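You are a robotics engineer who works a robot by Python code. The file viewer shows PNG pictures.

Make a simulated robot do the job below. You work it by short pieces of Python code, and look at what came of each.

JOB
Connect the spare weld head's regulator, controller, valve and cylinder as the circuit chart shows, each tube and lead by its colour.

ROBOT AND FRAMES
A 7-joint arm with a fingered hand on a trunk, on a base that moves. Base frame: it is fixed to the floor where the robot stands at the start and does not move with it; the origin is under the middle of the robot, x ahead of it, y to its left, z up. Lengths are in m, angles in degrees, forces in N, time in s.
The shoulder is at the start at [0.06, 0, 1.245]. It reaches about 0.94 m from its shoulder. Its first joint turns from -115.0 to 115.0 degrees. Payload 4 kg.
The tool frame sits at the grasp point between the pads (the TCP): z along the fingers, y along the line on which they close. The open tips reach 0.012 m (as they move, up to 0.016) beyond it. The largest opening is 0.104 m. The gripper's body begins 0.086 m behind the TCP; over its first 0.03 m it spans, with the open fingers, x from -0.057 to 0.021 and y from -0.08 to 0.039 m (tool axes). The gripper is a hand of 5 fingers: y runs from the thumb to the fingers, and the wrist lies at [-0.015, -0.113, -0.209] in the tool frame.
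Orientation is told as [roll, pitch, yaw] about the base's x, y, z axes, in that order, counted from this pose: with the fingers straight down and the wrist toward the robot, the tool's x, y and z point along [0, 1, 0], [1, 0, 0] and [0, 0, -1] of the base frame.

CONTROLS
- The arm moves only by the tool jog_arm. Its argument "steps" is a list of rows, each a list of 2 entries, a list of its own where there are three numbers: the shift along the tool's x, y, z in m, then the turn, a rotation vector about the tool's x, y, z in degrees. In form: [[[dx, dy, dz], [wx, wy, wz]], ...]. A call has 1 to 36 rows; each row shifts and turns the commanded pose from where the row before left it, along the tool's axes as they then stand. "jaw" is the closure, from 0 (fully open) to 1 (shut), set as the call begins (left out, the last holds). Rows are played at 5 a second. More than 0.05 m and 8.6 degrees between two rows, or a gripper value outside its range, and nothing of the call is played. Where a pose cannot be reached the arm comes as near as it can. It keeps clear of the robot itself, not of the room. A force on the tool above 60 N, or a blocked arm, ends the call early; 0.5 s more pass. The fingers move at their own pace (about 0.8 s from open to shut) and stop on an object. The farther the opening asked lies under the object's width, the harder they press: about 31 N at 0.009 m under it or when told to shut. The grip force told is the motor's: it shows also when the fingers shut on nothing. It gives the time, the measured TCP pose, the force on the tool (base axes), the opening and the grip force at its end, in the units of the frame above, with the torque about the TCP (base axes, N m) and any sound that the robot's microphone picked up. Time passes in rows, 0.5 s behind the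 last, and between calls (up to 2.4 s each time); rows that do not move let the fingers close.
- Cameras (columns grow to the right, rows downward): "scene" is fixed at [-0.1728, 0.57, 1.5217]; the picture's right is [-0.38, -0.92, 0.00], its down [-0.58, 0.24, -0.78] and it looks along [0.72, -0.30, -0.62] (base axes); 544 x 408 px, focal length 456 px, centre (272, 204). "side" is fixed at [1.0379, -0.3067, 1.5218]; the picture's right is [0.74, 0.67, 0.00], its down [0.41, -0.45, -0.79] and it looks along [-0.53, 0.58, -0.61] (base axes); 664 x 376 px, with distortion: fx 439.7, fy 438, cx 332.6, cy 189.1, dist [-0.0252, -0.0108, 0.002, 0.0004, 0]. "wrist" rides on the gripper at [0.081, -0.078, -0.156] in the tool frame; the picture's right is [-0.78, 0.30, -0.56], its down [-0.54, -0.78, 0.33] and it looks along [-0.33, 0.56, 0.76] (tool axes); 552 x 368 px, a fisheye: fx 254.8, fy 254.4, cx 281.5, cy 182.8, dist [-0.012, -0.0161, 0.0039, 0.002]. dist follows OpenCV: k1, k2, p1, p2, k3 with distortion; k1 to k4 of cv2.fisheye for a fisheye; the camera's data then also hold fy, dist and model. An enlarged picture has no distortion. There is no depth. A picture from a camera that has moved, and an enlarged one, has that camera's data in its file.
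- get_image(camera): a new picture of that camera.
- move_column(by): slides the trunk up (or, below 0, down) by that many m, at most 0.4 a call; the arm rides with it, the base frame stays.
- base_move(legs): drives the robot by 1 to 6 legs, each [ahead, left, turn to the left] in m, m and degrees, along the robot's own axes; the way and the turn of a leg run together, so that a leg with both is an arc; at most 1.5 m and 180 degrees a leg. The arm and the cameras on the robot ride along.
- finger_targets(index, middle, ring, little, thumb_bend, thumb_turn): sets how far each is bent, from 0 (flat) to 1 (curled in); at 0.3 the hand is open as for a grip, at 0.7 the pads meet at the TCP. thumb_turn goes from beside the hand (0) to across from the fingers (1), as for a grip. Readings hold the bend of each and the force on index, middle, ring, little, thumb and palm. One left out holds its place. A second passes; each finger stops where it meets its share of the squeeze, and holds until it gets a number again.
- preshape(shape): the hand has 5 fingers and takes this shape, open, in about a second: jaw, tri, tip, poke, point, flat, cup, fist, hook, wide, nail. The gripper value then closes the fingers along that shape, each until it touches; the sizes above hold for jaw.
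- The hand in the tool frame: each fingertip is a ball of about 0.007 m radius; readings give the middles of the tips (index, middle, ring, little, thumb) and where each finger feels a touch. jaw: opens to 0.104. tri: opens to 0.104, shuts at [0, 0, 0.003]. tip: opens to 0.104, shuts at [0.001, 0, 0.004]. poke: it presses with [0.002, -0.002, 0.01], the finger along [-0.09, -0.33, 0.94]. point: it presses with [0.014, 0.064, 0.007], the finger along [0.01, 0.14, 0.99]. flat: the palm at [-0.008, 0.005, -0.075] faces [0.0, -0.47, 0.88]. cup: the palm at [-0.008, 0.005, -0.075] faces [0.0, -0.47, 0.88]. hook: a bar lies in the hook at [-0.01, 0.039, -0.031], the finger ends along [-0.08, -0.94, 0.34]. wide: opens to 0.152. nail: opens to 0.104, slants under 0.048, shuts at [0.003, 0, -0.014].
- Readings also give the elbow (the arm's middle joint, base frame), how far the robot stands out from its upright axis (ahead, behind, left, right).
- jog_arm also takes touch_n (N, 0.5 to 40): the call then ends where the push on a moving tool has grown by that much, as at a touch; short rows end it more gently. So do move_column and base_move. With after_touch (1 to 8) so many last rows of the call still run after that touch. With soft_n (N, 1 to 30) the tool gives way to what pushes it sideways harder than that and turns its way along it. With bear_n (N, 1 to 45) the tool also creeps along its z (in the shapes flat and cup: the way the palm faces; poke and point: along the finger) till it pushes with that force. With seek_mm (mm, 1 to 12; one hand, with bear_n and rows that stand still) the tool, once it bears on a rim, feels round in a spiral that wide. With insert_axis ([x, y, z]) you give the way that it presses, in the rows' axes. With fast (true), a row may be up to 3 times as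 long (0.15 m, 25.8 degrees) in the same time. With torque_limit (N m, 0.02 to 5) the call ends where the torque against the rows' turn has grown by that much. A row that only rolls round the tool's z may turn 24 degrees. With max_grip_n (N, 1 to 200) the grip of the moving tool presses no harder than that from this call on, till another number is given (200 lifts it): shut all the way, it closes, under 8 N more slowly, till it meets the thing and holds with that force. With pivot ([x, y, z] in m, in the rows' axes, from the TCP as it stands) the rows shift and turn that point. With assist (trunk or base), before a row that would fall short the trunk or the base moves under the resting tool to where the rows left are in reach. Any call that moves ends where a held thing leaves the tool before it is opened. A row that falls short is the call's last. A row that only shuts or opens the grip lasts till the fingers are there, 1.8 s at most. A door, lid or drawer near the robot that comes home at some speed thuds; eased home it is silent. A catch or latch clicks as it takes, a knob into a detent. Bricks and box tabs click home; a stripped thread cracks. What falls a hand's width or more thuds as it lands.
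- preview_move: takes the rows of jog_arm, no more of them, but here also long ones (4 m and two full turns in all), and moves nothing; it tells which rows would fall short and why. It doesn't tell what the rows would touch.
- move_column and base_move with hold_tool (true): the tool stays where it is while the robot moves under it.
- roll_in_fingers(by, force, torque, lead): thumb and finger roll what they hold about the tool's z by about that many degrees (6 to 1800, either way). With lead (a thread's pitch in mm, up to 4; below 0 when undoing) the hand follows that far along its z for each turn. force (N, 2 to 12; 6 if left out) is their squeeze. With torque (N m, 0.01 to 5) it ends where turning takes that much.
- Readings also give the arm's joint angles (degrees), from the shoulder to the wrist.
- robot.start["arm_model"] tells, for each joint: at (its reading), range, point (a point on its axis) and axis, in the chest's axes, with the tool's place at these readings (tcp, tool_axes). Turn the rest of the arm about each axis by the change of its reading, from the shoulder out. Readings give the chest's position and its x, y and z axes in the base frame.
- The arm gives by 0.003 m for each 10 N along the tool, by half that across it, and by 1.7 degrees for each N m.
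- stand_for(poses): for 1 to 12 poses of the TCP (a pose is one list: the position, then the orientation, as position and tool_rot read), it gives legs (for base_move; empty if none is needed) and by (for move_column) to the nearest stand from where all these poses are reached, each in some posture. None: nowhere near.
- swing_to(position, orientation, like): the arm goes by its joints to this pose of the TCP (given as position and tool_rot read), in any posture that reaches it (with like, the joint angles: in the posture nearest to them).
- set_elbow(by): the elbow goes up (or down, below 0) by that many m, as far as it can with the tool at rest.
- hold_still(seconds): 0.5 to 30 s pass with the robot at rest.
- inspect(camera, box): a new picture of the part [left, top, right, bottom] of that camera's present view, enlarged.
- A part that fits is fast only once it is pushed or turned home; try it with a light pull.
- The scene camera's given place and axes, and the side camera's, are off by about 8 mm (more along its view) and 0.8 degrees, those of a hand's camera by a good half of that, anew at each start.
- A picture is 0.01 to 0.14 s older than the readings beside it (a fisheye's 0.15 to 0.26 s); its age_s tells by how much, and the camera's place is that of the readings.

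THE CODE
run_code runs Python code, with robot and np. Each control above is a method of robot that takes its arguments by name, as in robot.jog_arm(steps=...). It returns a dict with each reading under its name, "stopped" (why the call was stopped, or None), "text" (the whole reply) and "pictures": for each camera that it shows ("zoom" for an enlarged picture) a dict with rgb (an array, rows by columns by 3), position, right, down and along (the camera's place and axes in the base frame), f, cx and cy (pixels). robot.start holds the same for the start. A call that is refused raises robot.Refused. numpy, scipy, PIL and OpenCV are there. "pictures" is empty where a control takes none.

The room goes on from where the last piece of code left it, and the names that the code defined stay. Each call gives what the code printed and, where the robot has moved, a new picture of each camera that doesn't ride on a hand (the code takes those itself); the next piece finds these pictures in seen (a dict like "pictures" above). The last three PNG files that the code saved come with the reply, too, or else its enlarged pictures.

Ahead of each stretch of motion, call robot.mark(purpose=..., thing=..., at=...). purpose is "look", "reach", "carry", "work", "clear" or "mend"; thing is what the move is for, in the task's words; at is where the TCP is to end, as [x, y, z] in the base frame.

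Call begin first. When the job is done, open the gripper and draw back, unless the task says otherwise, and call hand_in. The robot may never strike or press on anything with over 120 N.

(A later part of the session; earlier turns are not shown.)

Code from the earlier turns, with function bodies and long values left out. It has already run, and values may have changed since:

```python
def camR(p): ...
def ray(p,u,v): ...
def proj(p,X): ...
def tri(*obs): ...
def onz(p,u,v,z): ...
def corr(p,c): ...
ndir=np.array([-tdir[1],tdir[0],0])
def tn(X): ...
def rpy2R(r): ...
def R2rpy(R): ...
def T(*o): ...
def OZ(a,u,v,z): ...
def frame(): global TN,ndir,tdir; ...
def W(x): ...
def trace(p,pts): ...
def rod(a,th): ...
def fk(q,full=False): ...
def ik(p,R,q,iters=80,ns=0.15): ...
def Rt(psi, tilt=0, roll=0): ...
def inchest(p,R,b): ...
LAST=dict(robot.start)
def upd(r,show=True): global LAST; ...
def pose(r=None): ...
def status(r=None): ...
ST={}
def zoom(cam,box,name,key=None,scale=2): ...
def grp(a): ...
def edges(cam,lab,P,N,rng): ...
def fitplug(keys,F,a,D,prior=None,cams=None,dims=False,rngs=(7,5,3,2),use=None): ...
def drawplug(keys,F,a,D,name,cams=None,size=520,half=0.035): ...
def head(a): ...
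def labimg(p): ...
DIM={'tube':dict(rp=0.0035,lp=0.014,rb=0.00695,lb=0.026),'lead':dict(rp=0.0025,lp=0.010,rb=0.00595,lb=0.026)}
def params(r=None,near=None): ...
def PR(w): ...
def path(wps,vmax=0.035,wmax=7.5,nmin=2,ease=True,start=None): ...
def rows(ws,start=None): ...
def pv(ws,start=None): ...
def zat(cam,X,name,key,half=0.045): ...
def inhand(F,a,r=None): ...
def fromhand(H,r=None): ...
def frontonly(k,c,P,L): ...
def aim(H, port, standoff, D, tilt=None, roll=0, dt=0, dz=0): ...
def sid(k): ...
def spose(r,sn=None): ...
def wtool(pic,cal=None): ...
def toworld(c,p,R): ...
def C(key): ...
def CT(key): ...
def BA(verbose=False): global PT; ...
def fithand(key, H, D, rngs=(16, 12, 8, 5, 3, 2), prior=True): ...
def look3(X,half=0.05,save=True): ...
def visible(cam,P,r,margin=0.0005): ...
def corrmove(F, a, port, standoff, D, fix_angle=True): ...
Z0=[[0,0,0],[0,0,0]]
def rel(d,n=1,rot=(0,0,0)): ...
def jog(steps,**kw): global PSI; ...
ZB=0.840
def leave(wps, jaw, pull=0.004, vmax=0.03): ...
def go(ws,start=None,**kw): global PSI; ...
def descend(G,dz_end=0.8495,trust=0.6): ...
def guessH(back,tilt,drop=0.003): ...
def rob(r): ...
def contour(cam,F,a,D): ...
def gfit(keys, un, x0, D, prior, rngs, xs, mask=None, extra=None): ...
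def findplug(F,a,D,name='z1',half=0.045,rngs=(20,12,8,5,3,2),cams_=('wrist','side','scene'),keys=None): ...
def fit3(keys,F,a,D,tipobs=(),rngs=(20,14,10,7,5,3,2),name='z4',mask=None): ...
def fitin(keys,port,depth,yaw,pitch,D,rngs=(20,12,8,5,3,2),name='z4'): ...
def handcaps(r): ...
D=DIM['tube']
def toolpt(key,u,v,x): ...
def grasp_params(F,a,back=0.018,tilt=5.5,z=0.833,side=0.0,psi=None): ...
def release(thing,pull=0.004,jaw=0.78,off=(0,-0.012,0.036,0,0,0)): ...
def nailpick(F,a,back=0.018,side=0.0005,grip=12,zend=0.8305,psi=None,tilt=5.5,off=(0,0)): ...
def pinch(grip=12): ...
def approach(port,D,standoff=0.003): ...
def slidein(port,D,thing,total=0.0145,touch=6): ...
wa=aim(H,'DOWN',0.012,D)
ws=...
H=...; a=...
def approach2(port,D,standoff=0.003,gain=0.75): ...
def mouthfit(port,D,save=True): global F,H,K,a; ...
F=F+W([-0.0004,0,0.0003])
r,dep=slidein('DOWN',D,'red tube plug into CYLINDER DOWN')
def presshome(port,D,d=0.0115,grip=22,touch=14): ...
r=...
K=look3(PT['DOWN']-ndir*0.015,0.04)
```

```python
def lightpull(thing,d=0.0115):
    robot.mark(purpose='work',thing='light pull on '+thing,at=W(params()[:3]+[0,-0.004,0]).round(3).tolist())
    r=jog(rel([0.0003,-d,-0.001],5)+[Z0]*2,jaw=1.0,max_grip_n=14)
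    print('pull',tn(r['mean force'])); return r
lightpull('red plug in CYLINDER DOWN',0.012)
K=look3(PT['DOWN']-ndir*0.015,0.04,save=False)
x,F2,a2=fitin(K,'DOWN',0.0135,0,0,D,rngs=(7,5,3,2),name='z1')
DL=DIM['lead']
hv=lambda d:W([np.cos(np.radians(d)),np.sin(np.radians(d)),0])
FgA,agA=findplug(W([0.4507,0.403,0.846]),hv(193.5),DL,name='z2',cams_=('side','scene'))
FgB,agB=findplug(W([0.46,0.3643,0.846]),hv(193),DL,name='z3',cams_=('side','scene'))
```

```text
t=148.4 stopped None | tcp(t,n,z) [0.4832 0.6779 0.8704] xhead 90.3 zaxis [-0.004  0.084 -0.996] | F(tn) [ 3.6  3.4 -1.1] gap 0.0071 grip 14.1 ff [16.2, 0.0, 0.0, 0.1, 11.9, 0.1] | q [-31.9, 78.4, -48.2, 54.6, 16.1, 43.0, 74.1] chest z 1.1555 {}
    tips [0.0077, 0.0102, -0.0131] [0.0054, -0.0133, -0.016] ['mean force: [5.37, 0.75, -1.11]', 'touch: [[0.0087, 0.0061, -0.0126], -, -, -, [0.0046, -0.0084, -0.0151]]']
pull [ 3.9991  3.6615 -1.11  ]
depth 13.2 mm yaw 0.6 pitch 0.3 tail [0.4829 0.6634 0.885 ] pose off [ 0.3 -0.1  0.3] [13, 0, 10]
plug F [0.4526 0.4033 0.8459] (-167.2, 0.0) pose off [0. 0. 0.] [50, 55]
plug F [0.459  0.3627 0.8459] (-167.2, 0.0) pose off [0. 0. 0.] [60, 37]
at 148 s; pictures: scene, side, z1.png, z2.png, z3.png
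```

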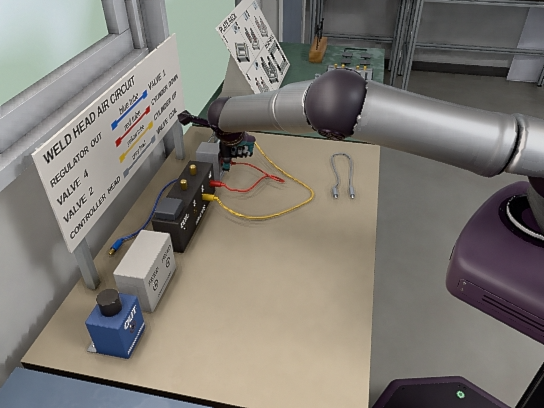

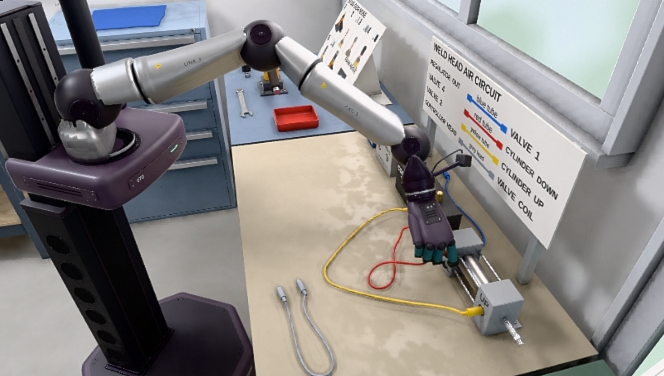

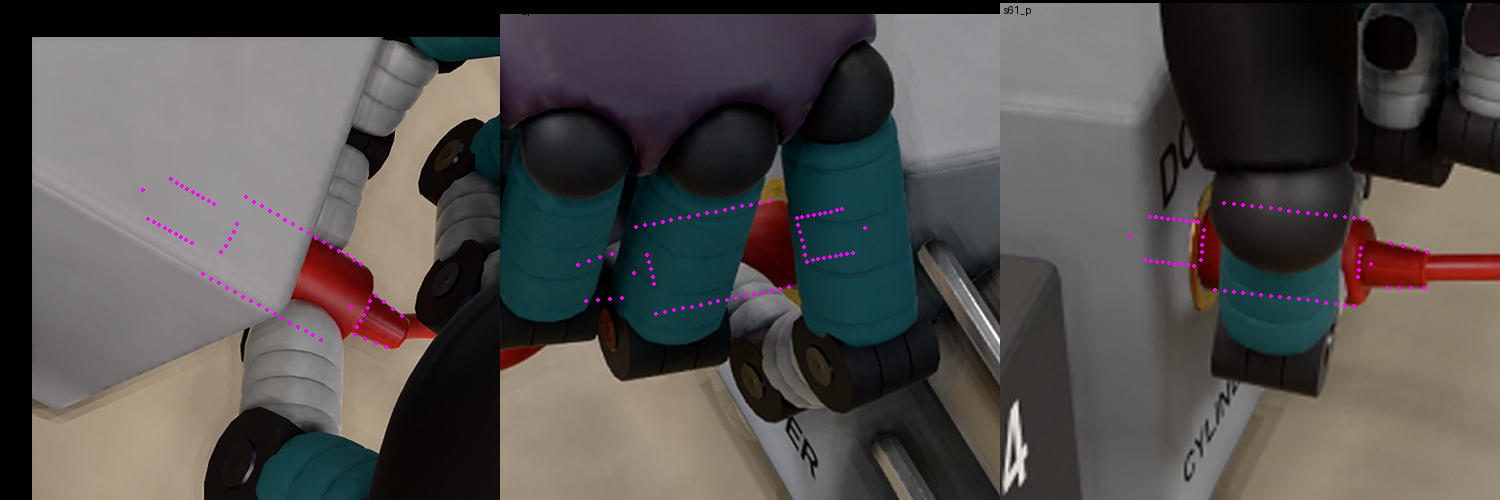

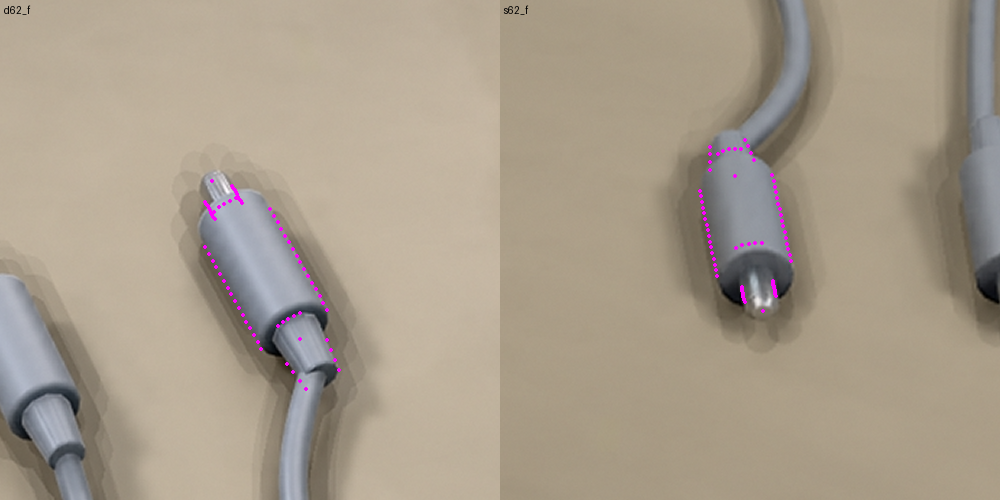

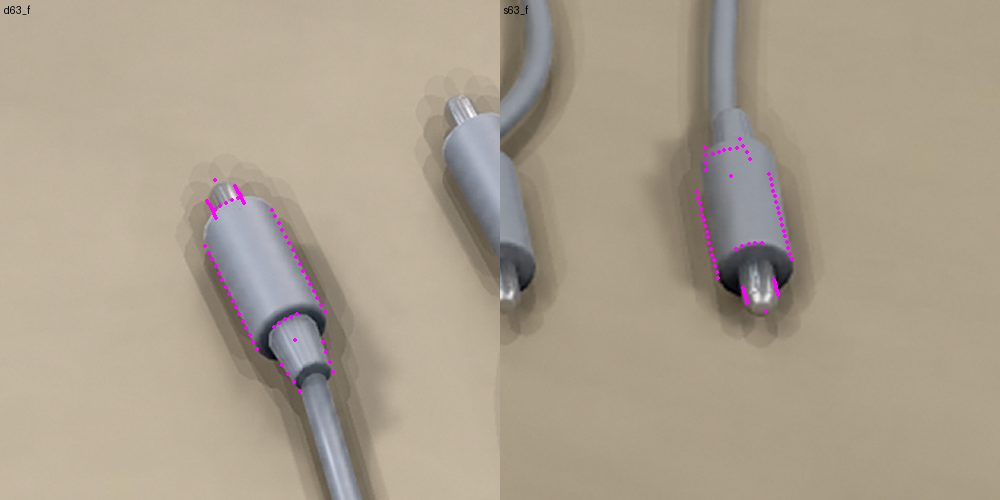

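```python
def jointfit(ud,vd,us,vs):
    p,R=spose(ST['dgeo']); out=[]
    o1,d1=ray(C('dgeo'),ud/2,vd/2); o2,d2=ray(C('sgeo'),us/2,vs/2)
    o1,d1,o2,d2=R.T@(o1-p),R.T@d1,R.T@(o2-p),R.T@d2
    s=np.linalg.solve(np.array([d1[1:],-d2[1:]]).T,(o2-o1)[1:]); return (o1+d1*s[0]).round(4),(o2+d2*s[1]).round(4)
print('thumb IP',jointfit(510,535,728,548))
print('index PIP',jointfit(876,398,300,450))
X,res=tri((C('dgeo'),445/2,392/2),(C('sgeo'),800/2,388/2)); p,R=spose(ST['dgeo']); print('thumb MCP',R.T@(X-p),res)
print('index DIP',[toolpt('sgeo',393,535,x).round(4) for x in (0.012,0.013,0.014)])
print('index MCP',[toolpt('sgeo',368,270,x).round(4) for x in (0.01,0.012,0.014)])
print('cam box',[toolpt('sgeo',975,215,x).round(4) for x in (0.08,0.09)])
print(ST['dgeo']['fingertips'])
def findplug3(F,a,D,keys,name='z1',rngs=(12,8,5,3,2)):
    l=tn(F); h=head(a)
    def un(x):
        c=np.radians(x[3:5]); return W(x[:3]),W([np.cos(c[0])*np.cos(c[1]),np.sin(c[0])*np.cos(c[1]),np.sin(c[1])])
    x,F,a,cnt=gfit(keys,un,list(l)+list(h),D,lambda x,F,a:[(min(F[2],(F-a*D['lb'])[2])-ZB-D['rb'])/0.0005],rngs,[1e-3]*3+[1,1])
    print('plug F',tn(F),head(a),'pose off',(TN.T@x[-3:]*1e3).round(1),cnt)
    if name: drawplug(keys,F,a,D,name,size=500,half=0.035)
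    return F,a
ap=agB+np.array([0,0,-0.1]); ap/=np.linalg.norm(ap)
FgB,agB=findplug3(FgB,ap,DL,['d63_f','s63_f'],'z1')
FgA,agA=findplug3(FgA-W([0.002,0,0]),agA,DL,['d62_f','s62_f'],'z2')
zat('side',W([0.52,0.45,0.845]),'z3','dg',0.2)
```

```text
thumb IP (array([-0.037 , -0.0393, -0.0448]), array([ 0.0323, -0.0393, -0.0448]))
index PIP (array([ 0.0006,  0.0435, -0.0351]), array([ 0.0138,  0.0435, -0.0351]))
thumb MCP [-0.0014 -0.0452 -0.0533] [0.0006, 0.0006]
index DIP [array([ 0.012 ,  0.0271, -0.0155]), array([ 0.013 ,  0.0268, -0.0165]), array([ 0.014 ,  0.0265, -0.0175])]
index MCP [array([ 0.01  ,  0.0304, -0.0772]), array([ 0.012 ,  0.0299, -0.079 ]), array([ 0.014 ,  0.0293, -0.0808])]
cam box [array([ 0.08  , -0.0846, -0.168 ]), array([ 0.09  , -0.0858, -0.1765])]
[[0.0044, 0.01, -0.0147], [-0.0083, -0.0024, -0.0592], [-0.0251, -0.0054, -0.065], [-0.0375, -0.0056, -0.0699], [0.0028, -0.013, -0.0157]]
plug F [0.4598 0.3629 0.8461] (-168.6, -6.5) pose off [0. 0. 0.] [56, 62]
plug F [0.4529 0.4034 0.8461] (-167.3, -0.5) pose off [0. 0. 0.] [50, 55]
at 148 s; pictures: z1.png, z2.png, z3.png
```

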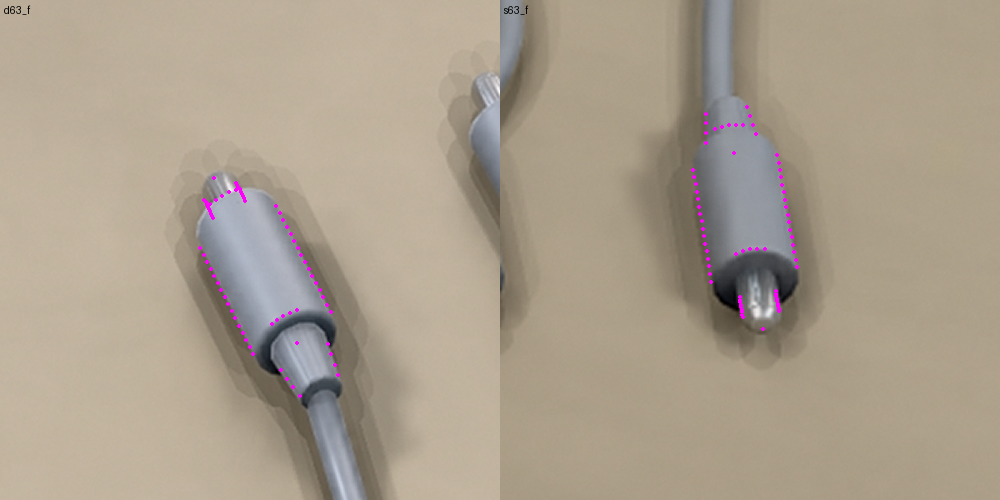

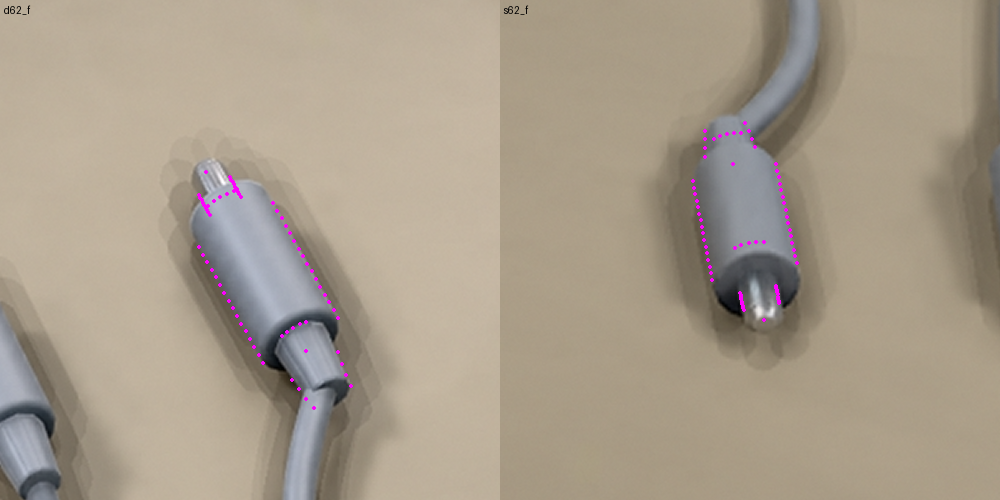

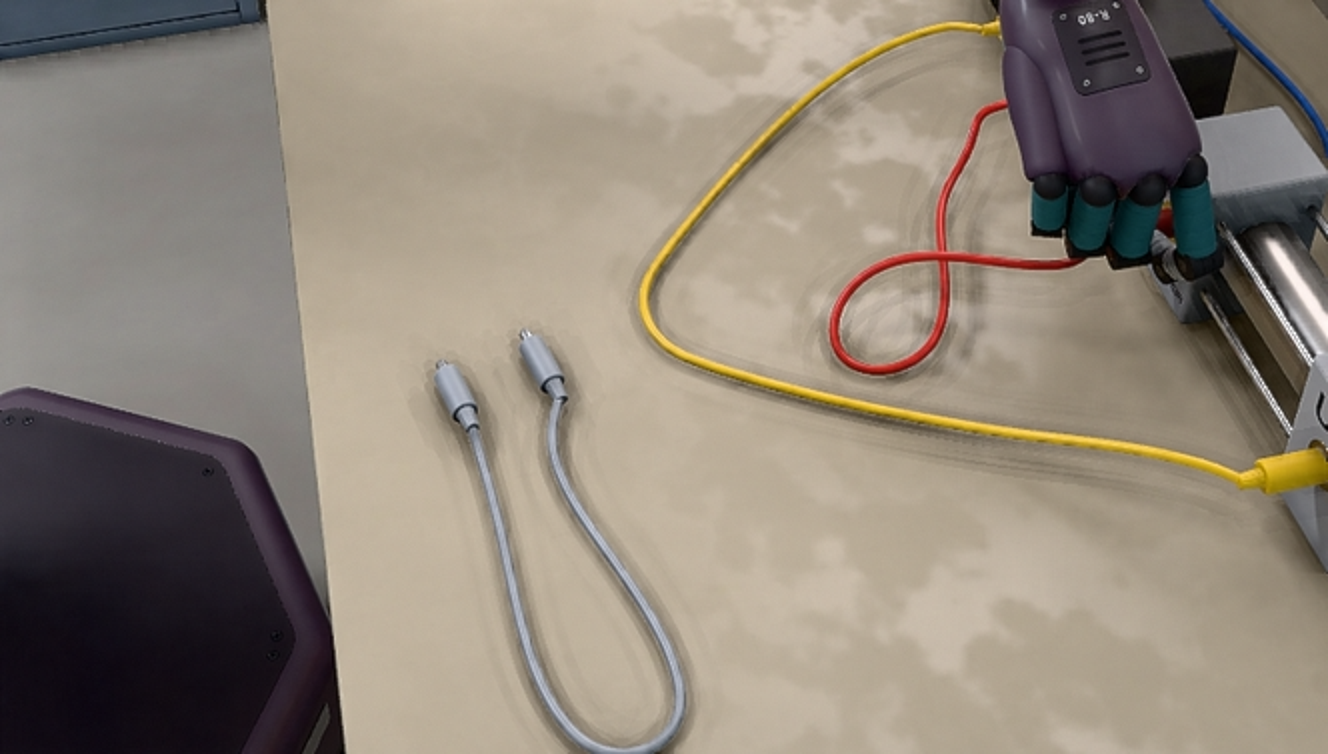

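```python
sd=corr(robot.get_image(camera='side')['pictures']['side'],'d')
zat('side',W([0.56,0.40,0.845]),'z1','dg2',0.13)
cg=C('dg')
ye=[tn(onz(cg,u/2,v/2,0.845)) for u,v in ((740,165),(680,235),(645,290),(655,335),(700,365),(800,392))]
print('yellow',np.round(ye,3))
print([(j['range']) for j in robot.start['arm_model']['joints']] if 'joints' in robot.start['arm_model'] else robot.start['arm_model'])
for pos in ((0.46,0.42),(0.34,0.41)):
    for psi in (-30,-10,10,30,300,320,340,360):
        ws=path([[pos[0],pos[1],0.9,psi,5.5,0],[pos[0],pos[1],0.833,psi,5.5,0]],vmax=0.08,wmax=20)
        r=robot.preview_move(steps=rows(ws)); print(pos,psi,r['text'].split('\n')[0][:150])
```

```text
yellow [[0.359 0.527 0.845]
 [0.399 0.486 0.845]
 [0.43  0.462 0.845]
 [0.458 0.46  0.845]
 [0.48  0.476 0.845]
 [0.506 0.516 0.845]]
{'at': [15.71, 1.4, 9.28, 119.89, 9.79, 22.21, -14.36], 'range': [[-112.0, 112.0], [-18.0, 155.0], [-147.0, 147.0], [2.0, 152.0], [-164.0, 164.0], [-115.0, 115.0], [-172.0, 172.0]], 'point': [[0.0591, -0.0007, -0.0998], [0.059, -0.0007, 0.0002], [0.0614, -0.0015, 0.1051], [0.067, -0.0032, 0.3501], [0.1622, -0.0137, 0.292], [0.3645, -0.0359, 0.1686], [0.4066, -0.0359, 0.1127]], 'axis': [[0.0008, 0.0006, -1.0], [0.2708, 0.9626, 0.0008], [0.0227, -0.0072, 0.9997], [0.1121, 0.9937, 0.0046], [0.85, -0.0935, -0.5185], [0.198, 0.9687, 0.1499], [0.6023, 0.0004, -0.7983]], 'slides': [False, False, False, False, False, False, False], 'tcp': [0.4781, -0.0208, -0.0406], 'tool_axes': [[0.0, 1.0, 0.0006], [1.0, 0.0, 0.0006], [0.0006, 0.0006, -1.0]]}
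(0.46, 0.42) -30 every row is in reach
(0.46, 0.42) -10 every row is in reach
(0.46, 0.42) 10 every row is in reach
(0.46, 0.42) 30 every row is in reach
(0.46, 0.42) 300 every row is in reach
(0.46, 0.42) 320 every row is in reach
(0.46, 0.42) 340 every row is in reach
(0.46, 0.42) 360 every row is in reach
(0.34, 0.41) -30 every row is in reach
(0.34, 0.41) -10 every row is in reach
(0.34, 0.41) 10 every row is in reach
(0.34, 0.41) 30 every row is in reach
(0.34, 0.41) 300 every row is in reach
(0.34, 0.41) 320 every row is in reach
(0.34, 0.41) 340 every row is in reach
(0.34, 0.41) 360 every row is in reach
at 148 s; pictures: scene, side, z1.png
```

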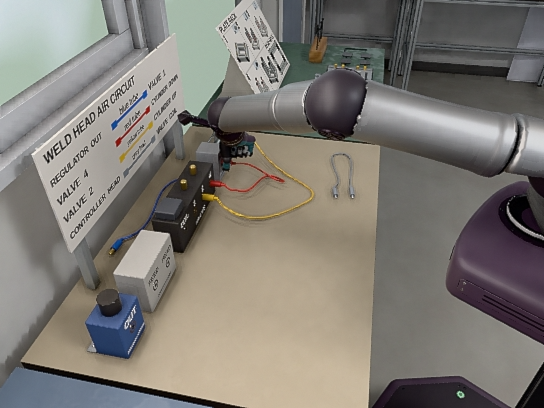

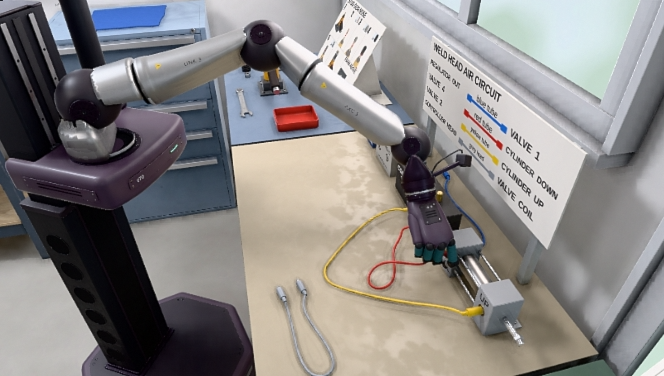

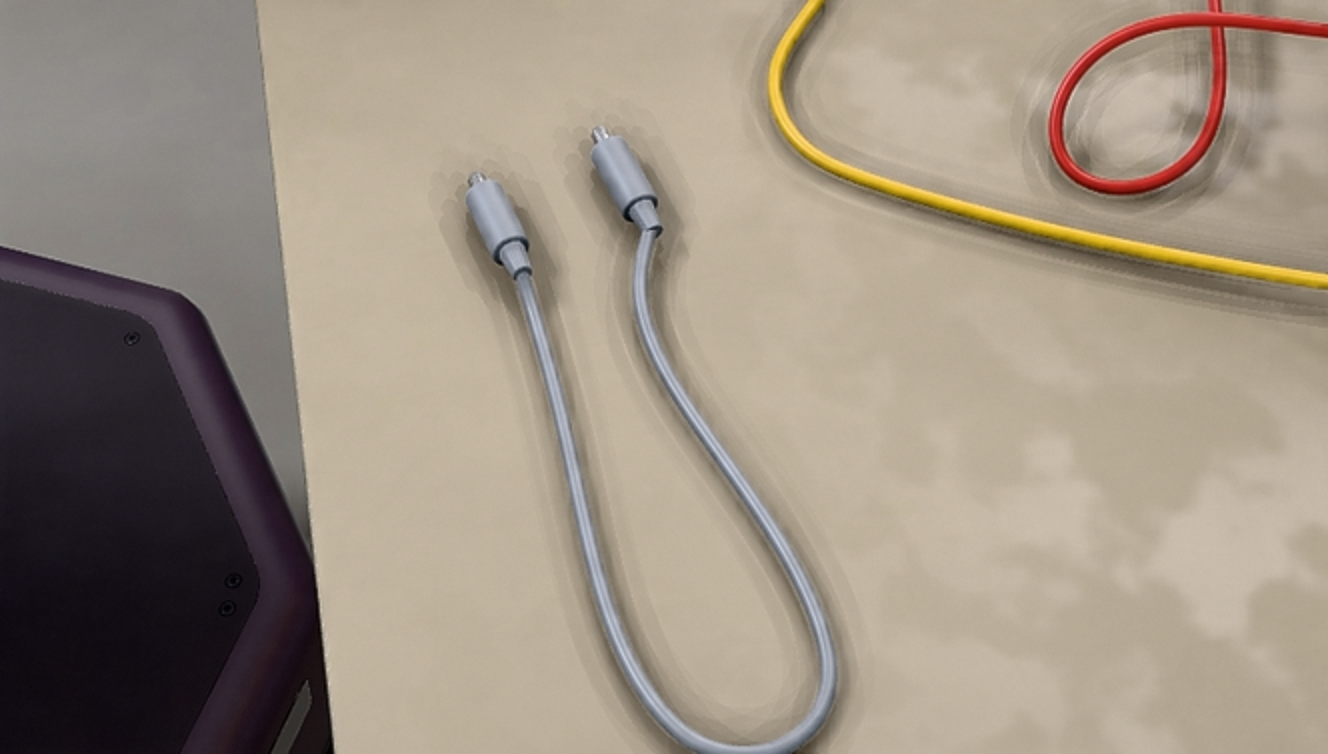

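```python
agBh=agB*[1,1,0]; agBh/=np.linalg.norm(agBh)
wg=grasp_params(FgB,agBh,side=0.0035,tilt=4.5); hover=wg.copy(); hover[2]=0.866; print(wg)
release('red plug in CYLINDER DOWN',pull=0.003,jaw=0.8)
robot.mark(purpose='reach',thing='grey lead, first plug',at=W(wg[:3]).round(3).tolist())
ws=path([[0.483,0.60,0.928,110,5,0],[0.479,0.42,0.905,178,4.5,0],hover])
r=robot.preview_move(steps=rows(ws)); print(len(ws),r['text'].split('\n')[0])
go(ws)
K=look3(FgB-agB*0.008,0.045,save=False)
FgB,agB=findplug3(FgB,agB,DL,K,'z1')
zat('scene',PT['DOWN']-ndir*0.015,'z2',None,0.05); zat('side',PT['DOWN']-ndir*0.015,'z3',None,0.05)
```

```text
[  0.4797   0.3633   0.833  191.4      4.5      0.    ]
t=150.0 stopped None | tcp(t,n,z) [0.4833 0.6668 0.9071] xhead 90.4 zaxis [-0.002  0.082 -0.997] | F(tn) [ 0.   0.  -0.4] gap 0.0206 grip 0.1 ff [0.0, 0.0, 0.0, 0.0, 0.0, 0.0] | q [-33.2, 73.3, -48.4, 59.2, 15.3, 43.0, 71.6] chest z 1.1554 {}
    err mm/deg [ 0.1  0.9  0.7  0.1 -0.1 -0.1] tips [0.003, 0.0182, -0.0133] [0.0026, -0.0184, -0.0152] 
16 every row is in reach
t=154.0 stopped None | tcp(t,n,z) [0.4797 0.3631 0.8644] xhead -168.9 zaxis [-0.075 -0.009 -0.997] | F(tn) [-0.4 -0.4 -1. ] gap 0.0206 grip 0.1 ff [0.1, 0.0, 0.0, 0.0, 0.0, 0.0] | q [75.3, 71.5, 59.3, 107.3, -44.2, 25.0, -44.0] chest z 1.156 {}
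    err mm/deg [-0.  -0.2 -1.6 -0.3 -0.2 -0.3] tips [0.0014, 0.0182, -0.0128] [0.0026, -0.0184, -0.0152] 
plug F [0.4598 0.3626 0.8457] (-168.2, -6.8) pose off [-0.4 -0.2  0.2] [57, 39, 57]
at 154 s; pictures: scene, side, z1.png, z2.png, z3.png
```

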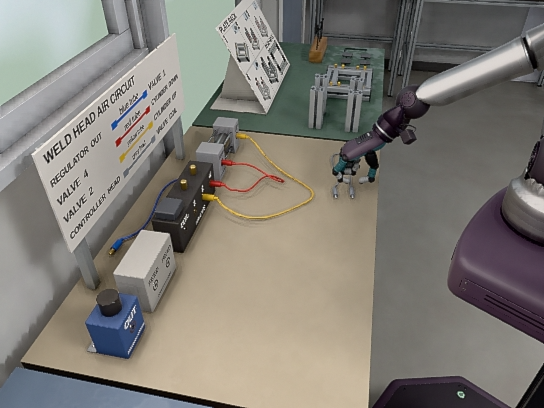

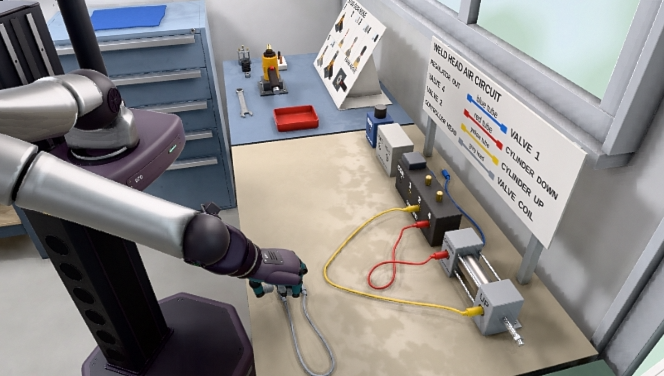

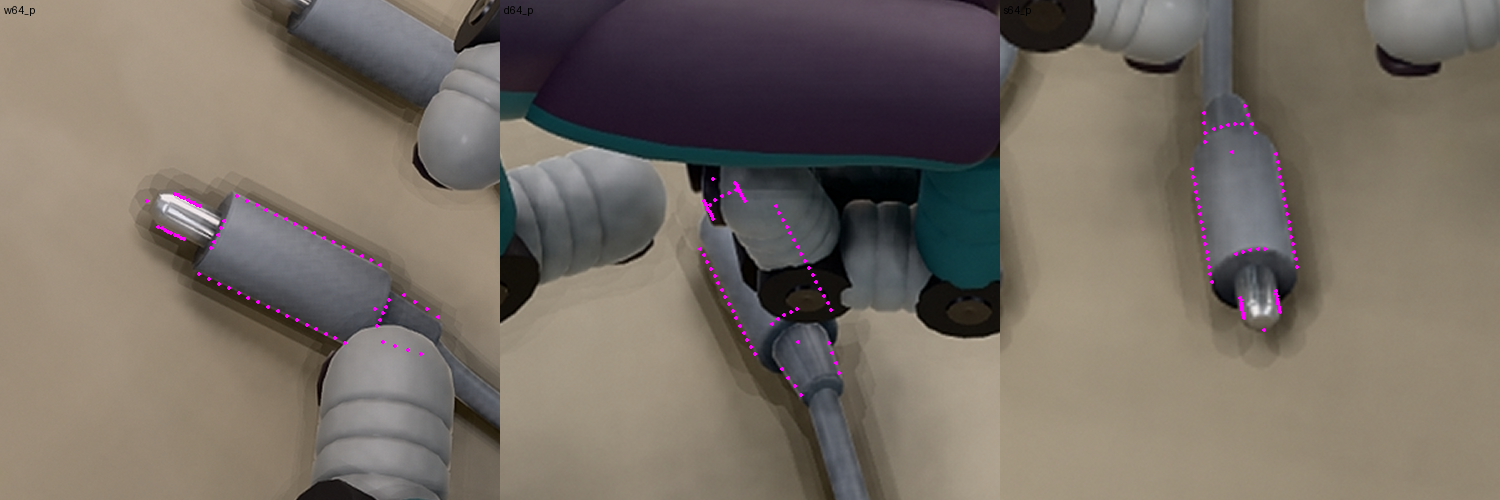

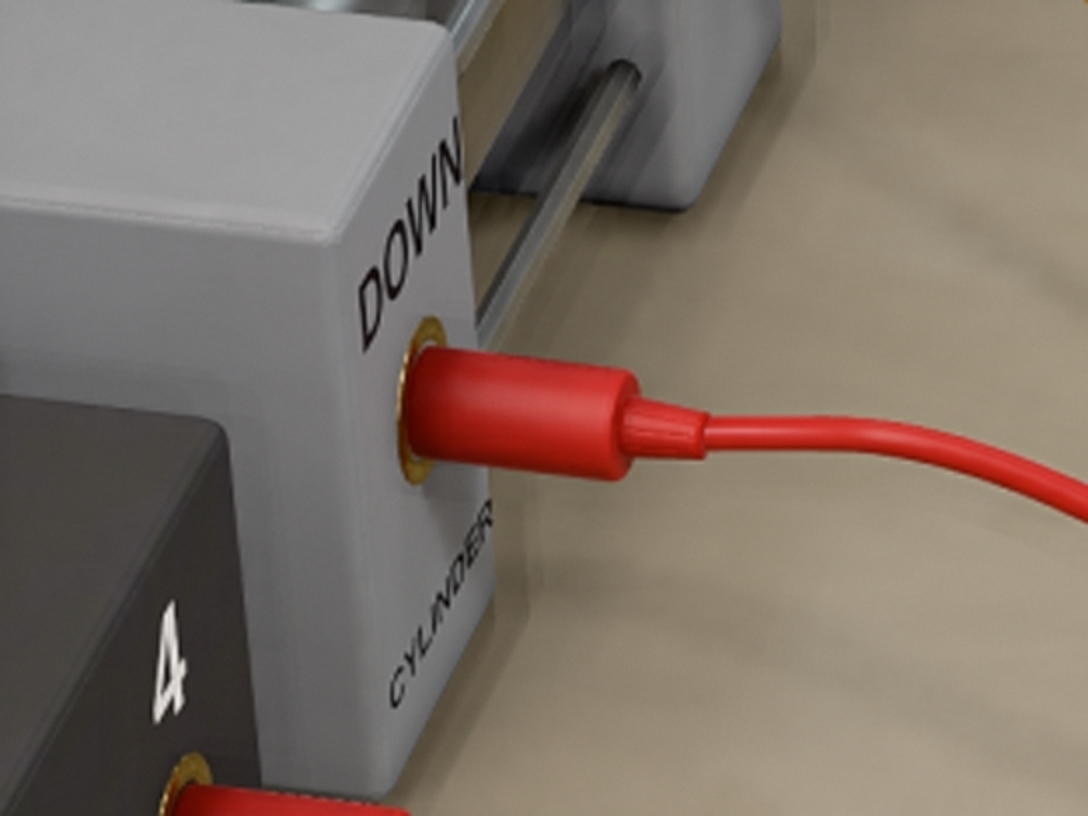

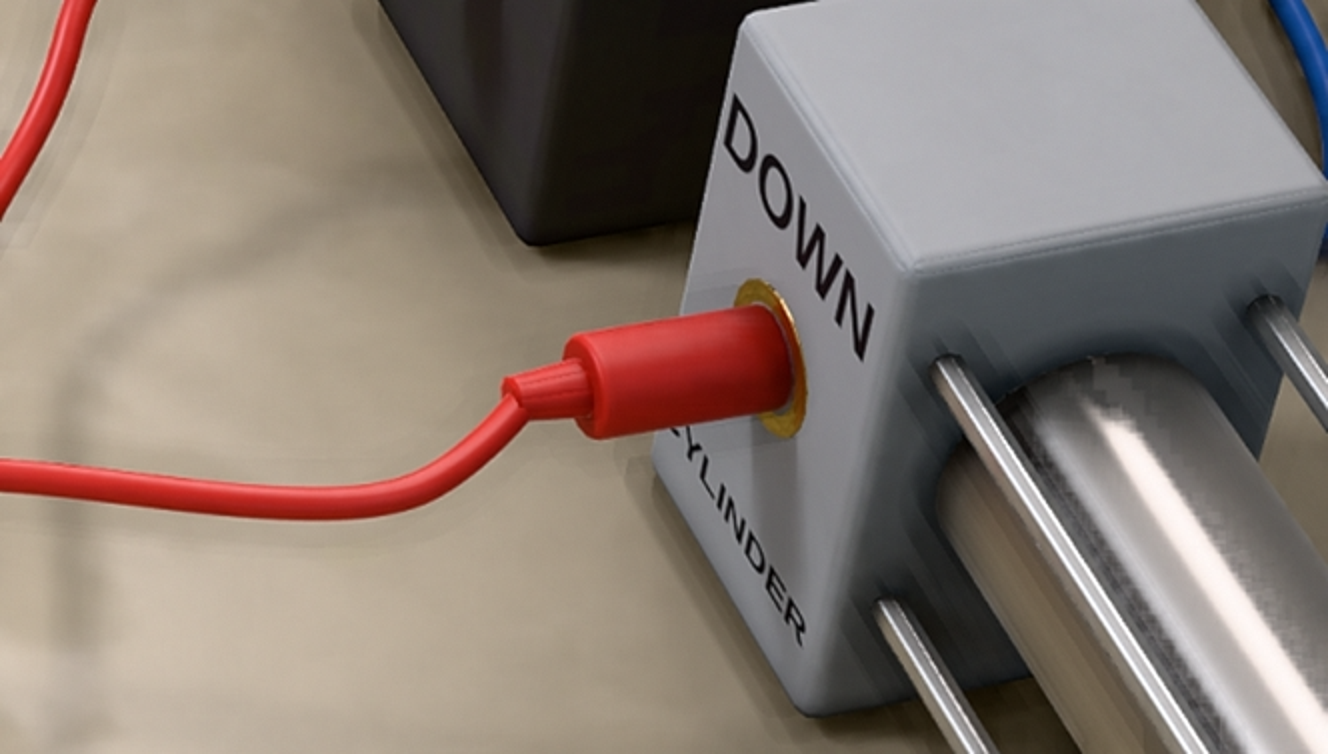

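```python
def nailpick2(F,a,sides,back=0.018,tilt=4.5,zend=0.8305,off=(0,0)):
    ah=a*[1,1,0]; ah=ah/np.linalg.norm(ah); w=params(); ws=[]
    zs=[w[2]-0.006,0.851,0.844,0.839,0.8355,0.833,zend]
    for z,s in zip(zs,np.interp(range(7),[0,2,5],sides)):
        wg=grasp_params(F,ah,back,tilt,side=s); wg[:2]-=off; wg[2]=z
        wg[3]+=360*round((w[3]-wg[3])/360); ws.append(wg)
    ws=np.array(ws); ws[0]=w+(ws[0]-w)*[0.6,0.6,1,0.6,0.6,0.6]
    return go(ws,touch_n=2.5)
nailpick2(FgB,agB,(0.0035,0.004,0.006),off=(-0.0003,-0.0002))
K=look3(FgB-agB*0.01,0.05)
```

```text
t=156.4 stopped stopped in row 7: the force on the tool changed by as much as was asked; the commanded pose now lies on the row's line, as far along as the tool got | tcp(t,n,z) [0.4799 0.3628 0.833 ] xhead -168.3 zaxis [-0.075 -0.017 -0.997] | F(tn) [-0.4  0.4  1.4] gap 0.0208 grip 0.0 ff [0.7, 0.0, 0.0, 0.1, 0.0, 0.1] | q [73.7, 74.7, 56.1, 105.5, -45.7, 23.3, -45.7] chest z 1.156 {}
    err mm/deg [-0.6  1.8  2.5 -0.1 -0.1  0.1] tips [0.0031, 0.0184, -0.0126] [0.0033, -0.0188, -0.0144] [[0.0038, 0.0151, -0.007], None, None, None, None]
at 157 s; pictures: scene, side, z1.png, z2.png, z3.png
```

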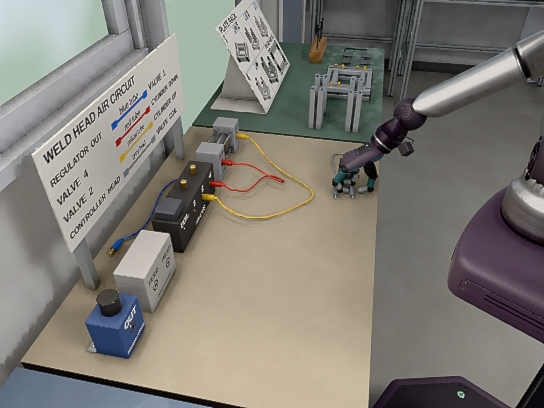

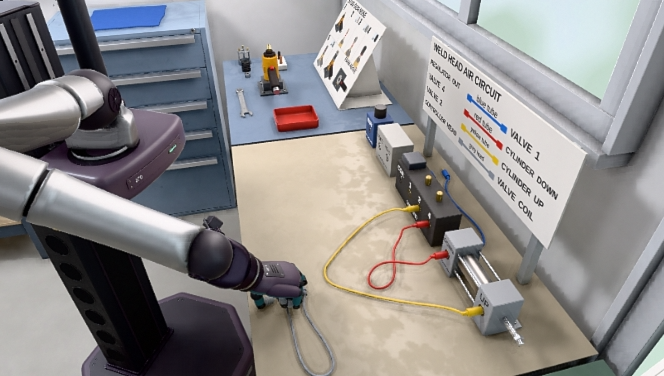

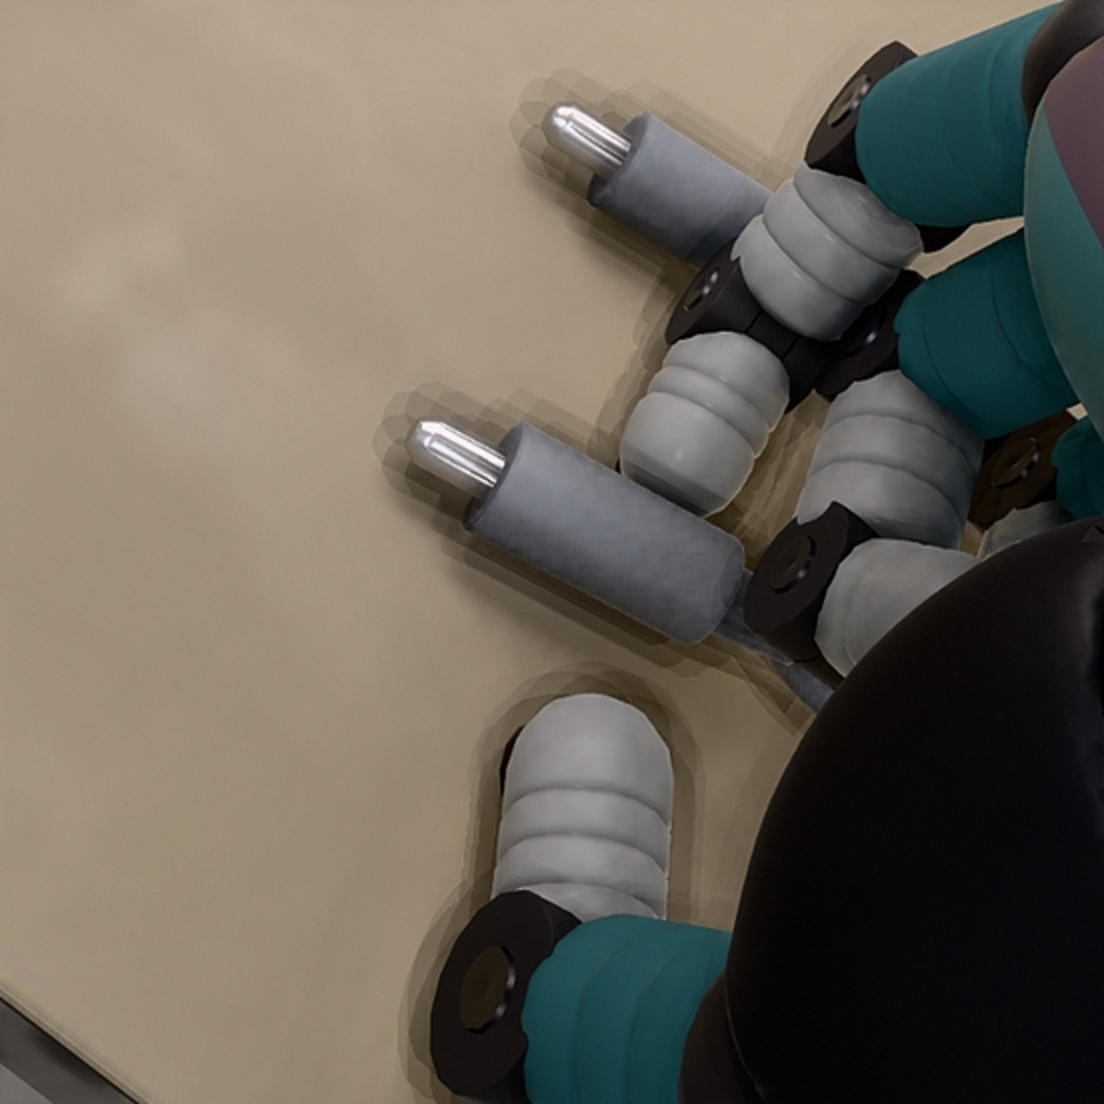

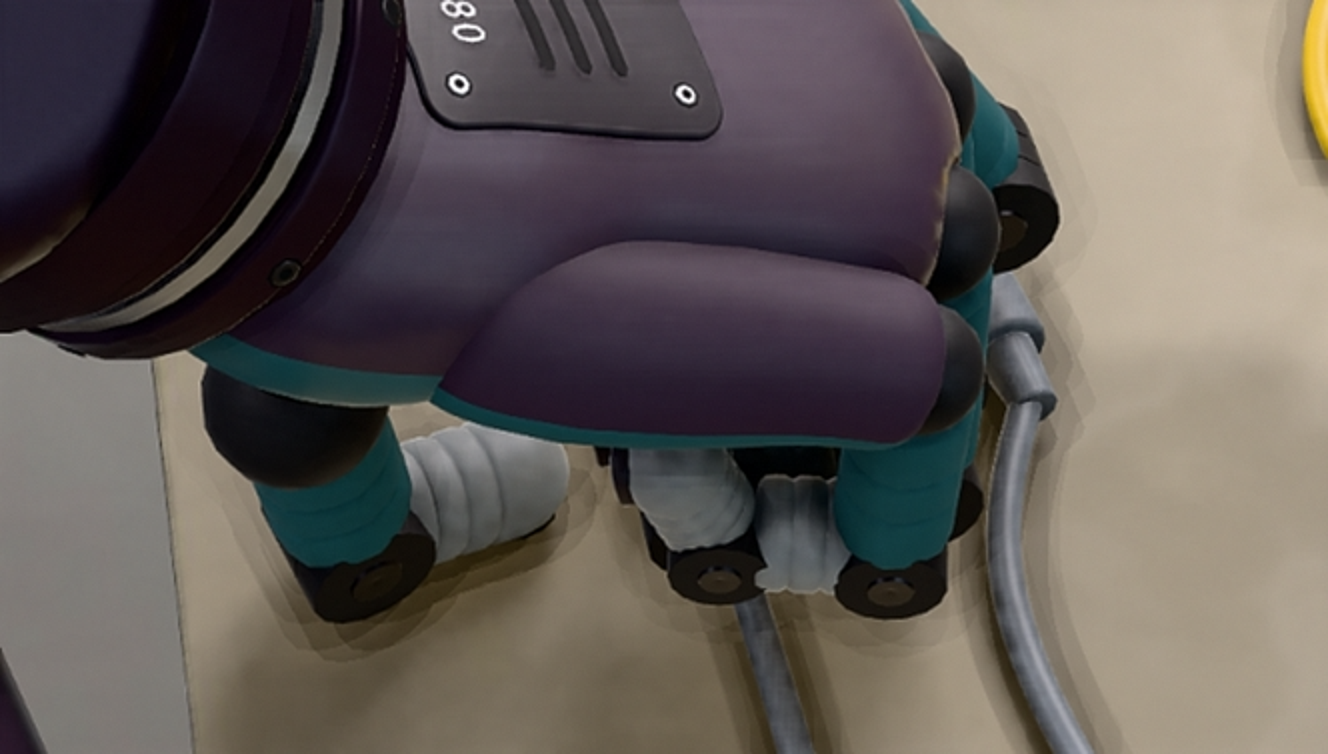

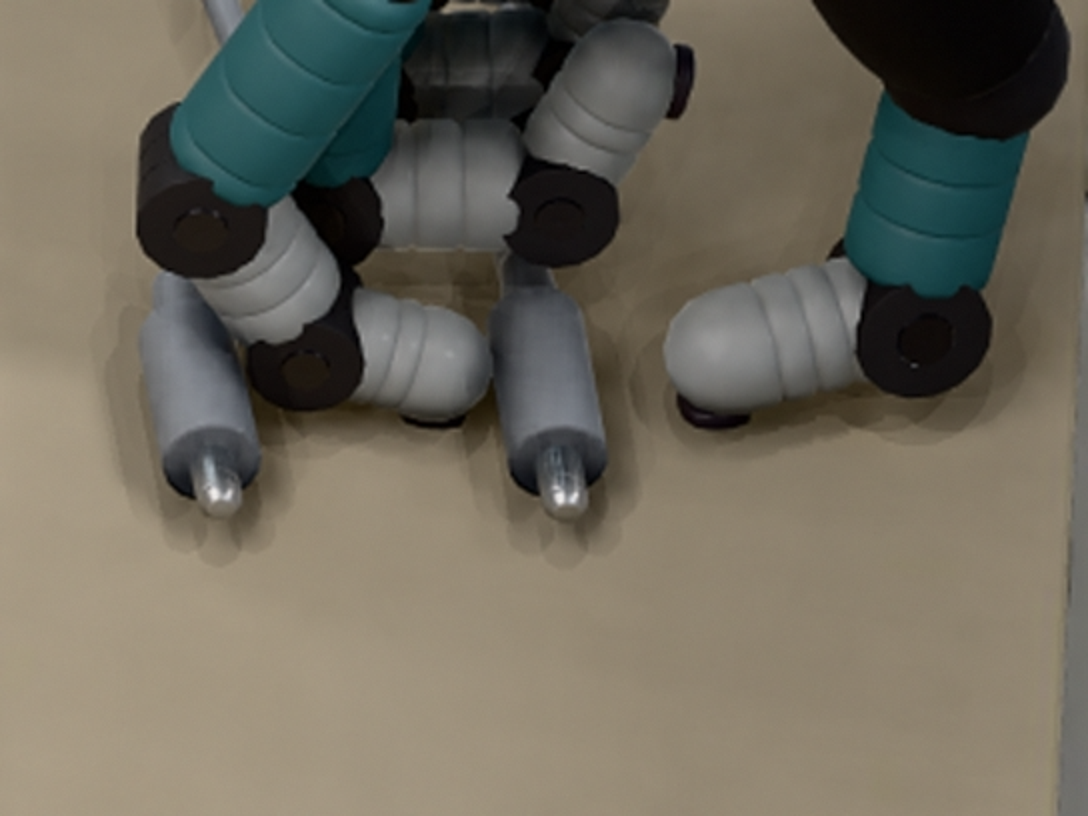

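```python
D=DL
pinch()
robot.mark(purpose='carry',thing='grey lead plug to CONTROLLER HEAD',at=W([0.118,0.66,0.87]).round(3).tolist())
jog(rel([0,0,0.006])+rel([0,0,0.02],2))
H=guessH(0.018,10,0); F,a=fromhand(H)
K=look3(F-a*0.01,0.045,save=False); F,a,H=fit3(K,F,a,D)
```

```text
t=159.0 stopped None | tcp(t,n,z) [0.4804 0.361  0.8332] xhead -168.3 zaxis [-0.075 -0.017 -0.997] | F(tn) [-0.8  1.4  1.8] gap 0.0064 grip 12.1 ff [13.2, 0.1, 0.0, 0.0, 10.6, 0.0] | q [73.7, 74.8, 56.0, 105.6, -45.7, 23.1, -45.7] chest z 1.156 {}
    tips [0.0039, 0.0086, -0.014] [0.0036, -0.0134, -0.0159] ['mean force: [-0.19, 0.9, 3.66]', 'touch: [[0.0042, 0.0062, -0.0134], -, -, -, [0.0027, -0.0074, -0.015]]']
t=160.1 stopped None | tcp(t,n,z) [0.4789 0.3609 0.8569] xhead -168.3 zaxis [-0.074 -0.019 -0.997] | F(tn) [-0.7 -0.1  0.3] gap 0.0062 grip 12.4 ff [10.1, 0.1, 0.1, 0.0, 10.1, 0.1] | q [74.7, 72.0, 58.3, 106.7, -44.0, 25.0, -45.0] chest z 1.156 {}
    tips [0.0039, 0.0086, -0.014] [0.0036, -0.0134, -0.0159] ['touch: [[0.0037, 0.0038, -0.0141], -, -, -, [0.0028, -0.0075, -0.0155]]']
F [0.4631 0.3548 0.8655] tip [0.4541 0.3537 0.8613] head/pitch (-172.8, -25.1) | pose off [ 0.7 -2.  -0.4] | H [ 0.0176 -0.0007 -0.0077] [0.8678 0.0732 0.4915] grip at 0.0157 off [-0.0003 -0.0001  0.0005] [39, 9, 9]
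at 160 s; pictures: scene, side, z4.png
```

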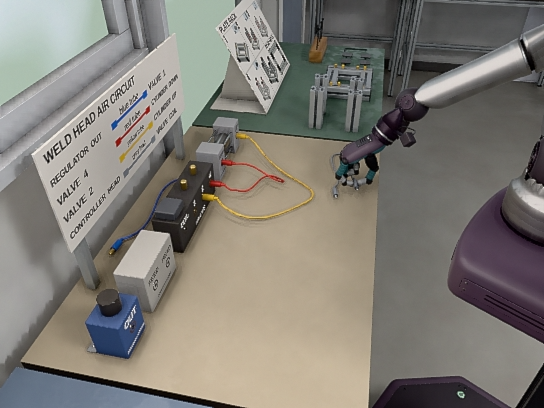

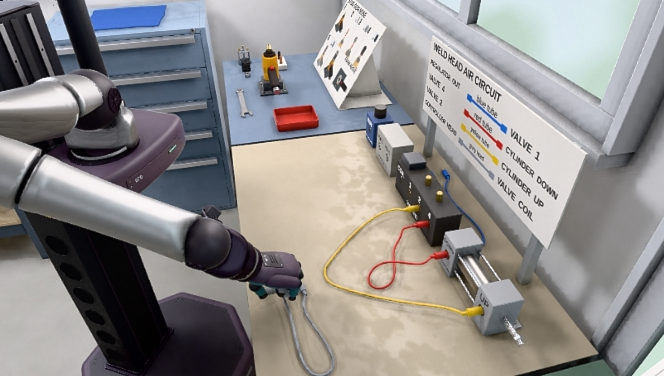

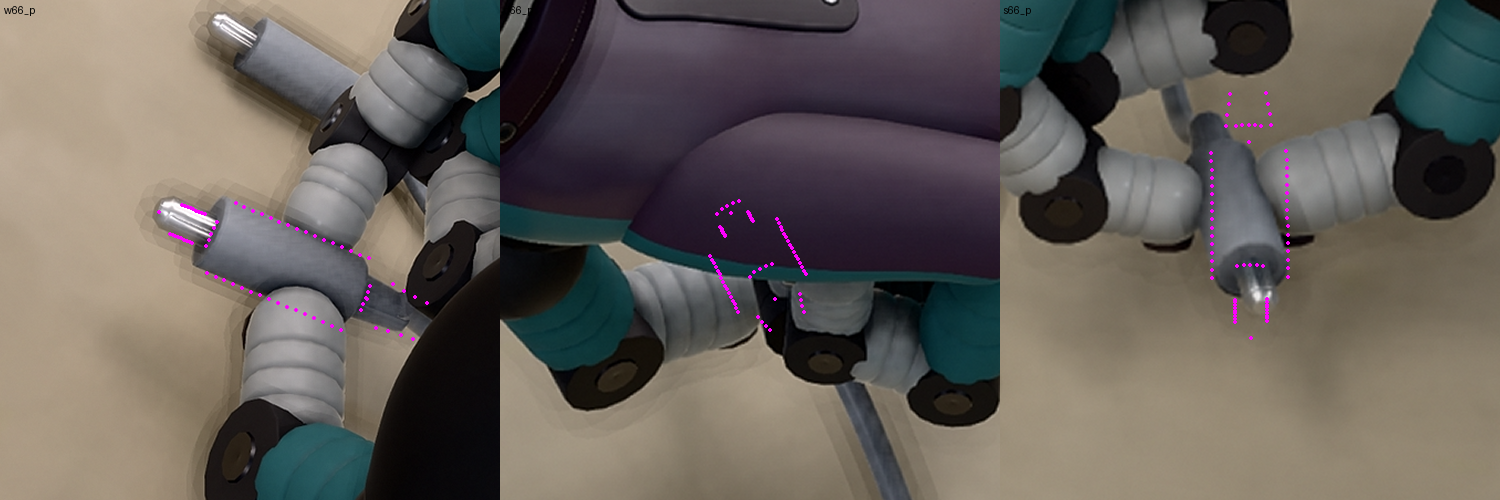

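```python
def guessH2(back,tilt,yaw):
    ft=np.array(LAST['fingertips']); mid=(ft[0]+ft[4])/2+[0,0.0005,0]; t_=np.radians(tilt); y_=np.radians(yaw)
    a=np.array([np.cos(t_)*np.cos(y_),-np.sin(y_),np.sin(t_)*np.cos(y_)]); return mid+a*back,a
for ti,yw in ((10,8),(5,10)):
    H=guessH2(0.018,ti,yw); F,a=fromhand(H); F,a,H=fit3([K[0],K[2]],F,a,D,rngs=(12,8,5,3,2))
```

```text
F [0.4601 0.3549 0.8698] tip [0.4505 0.3521 0.8687] head/pitch (-164.0, -6.2) | pose off [0.4 0.3 0.6] | H [ 0.021  -0.0023 -0.0107] [ 0.9801 -0.0741  0.1839] grip at 0.0178 off [ 0.0001 -0.0009 -0.001 ] [43, 39]
F [0.4592 0.3528 0.8721] tip [0.4497 0.3496 0.8719] head/pitch (-161.4, -1.2) | pose off [-0.  -0.1 -0. ] | H [ 0.022  -0.0039 -0.0136] [ 0.988  -0.12    0.0968] grip at 0.0184 off [-0.0001 -0.0002  0.0004] [43, 20]
at 160 s; pictures: z4.png
```

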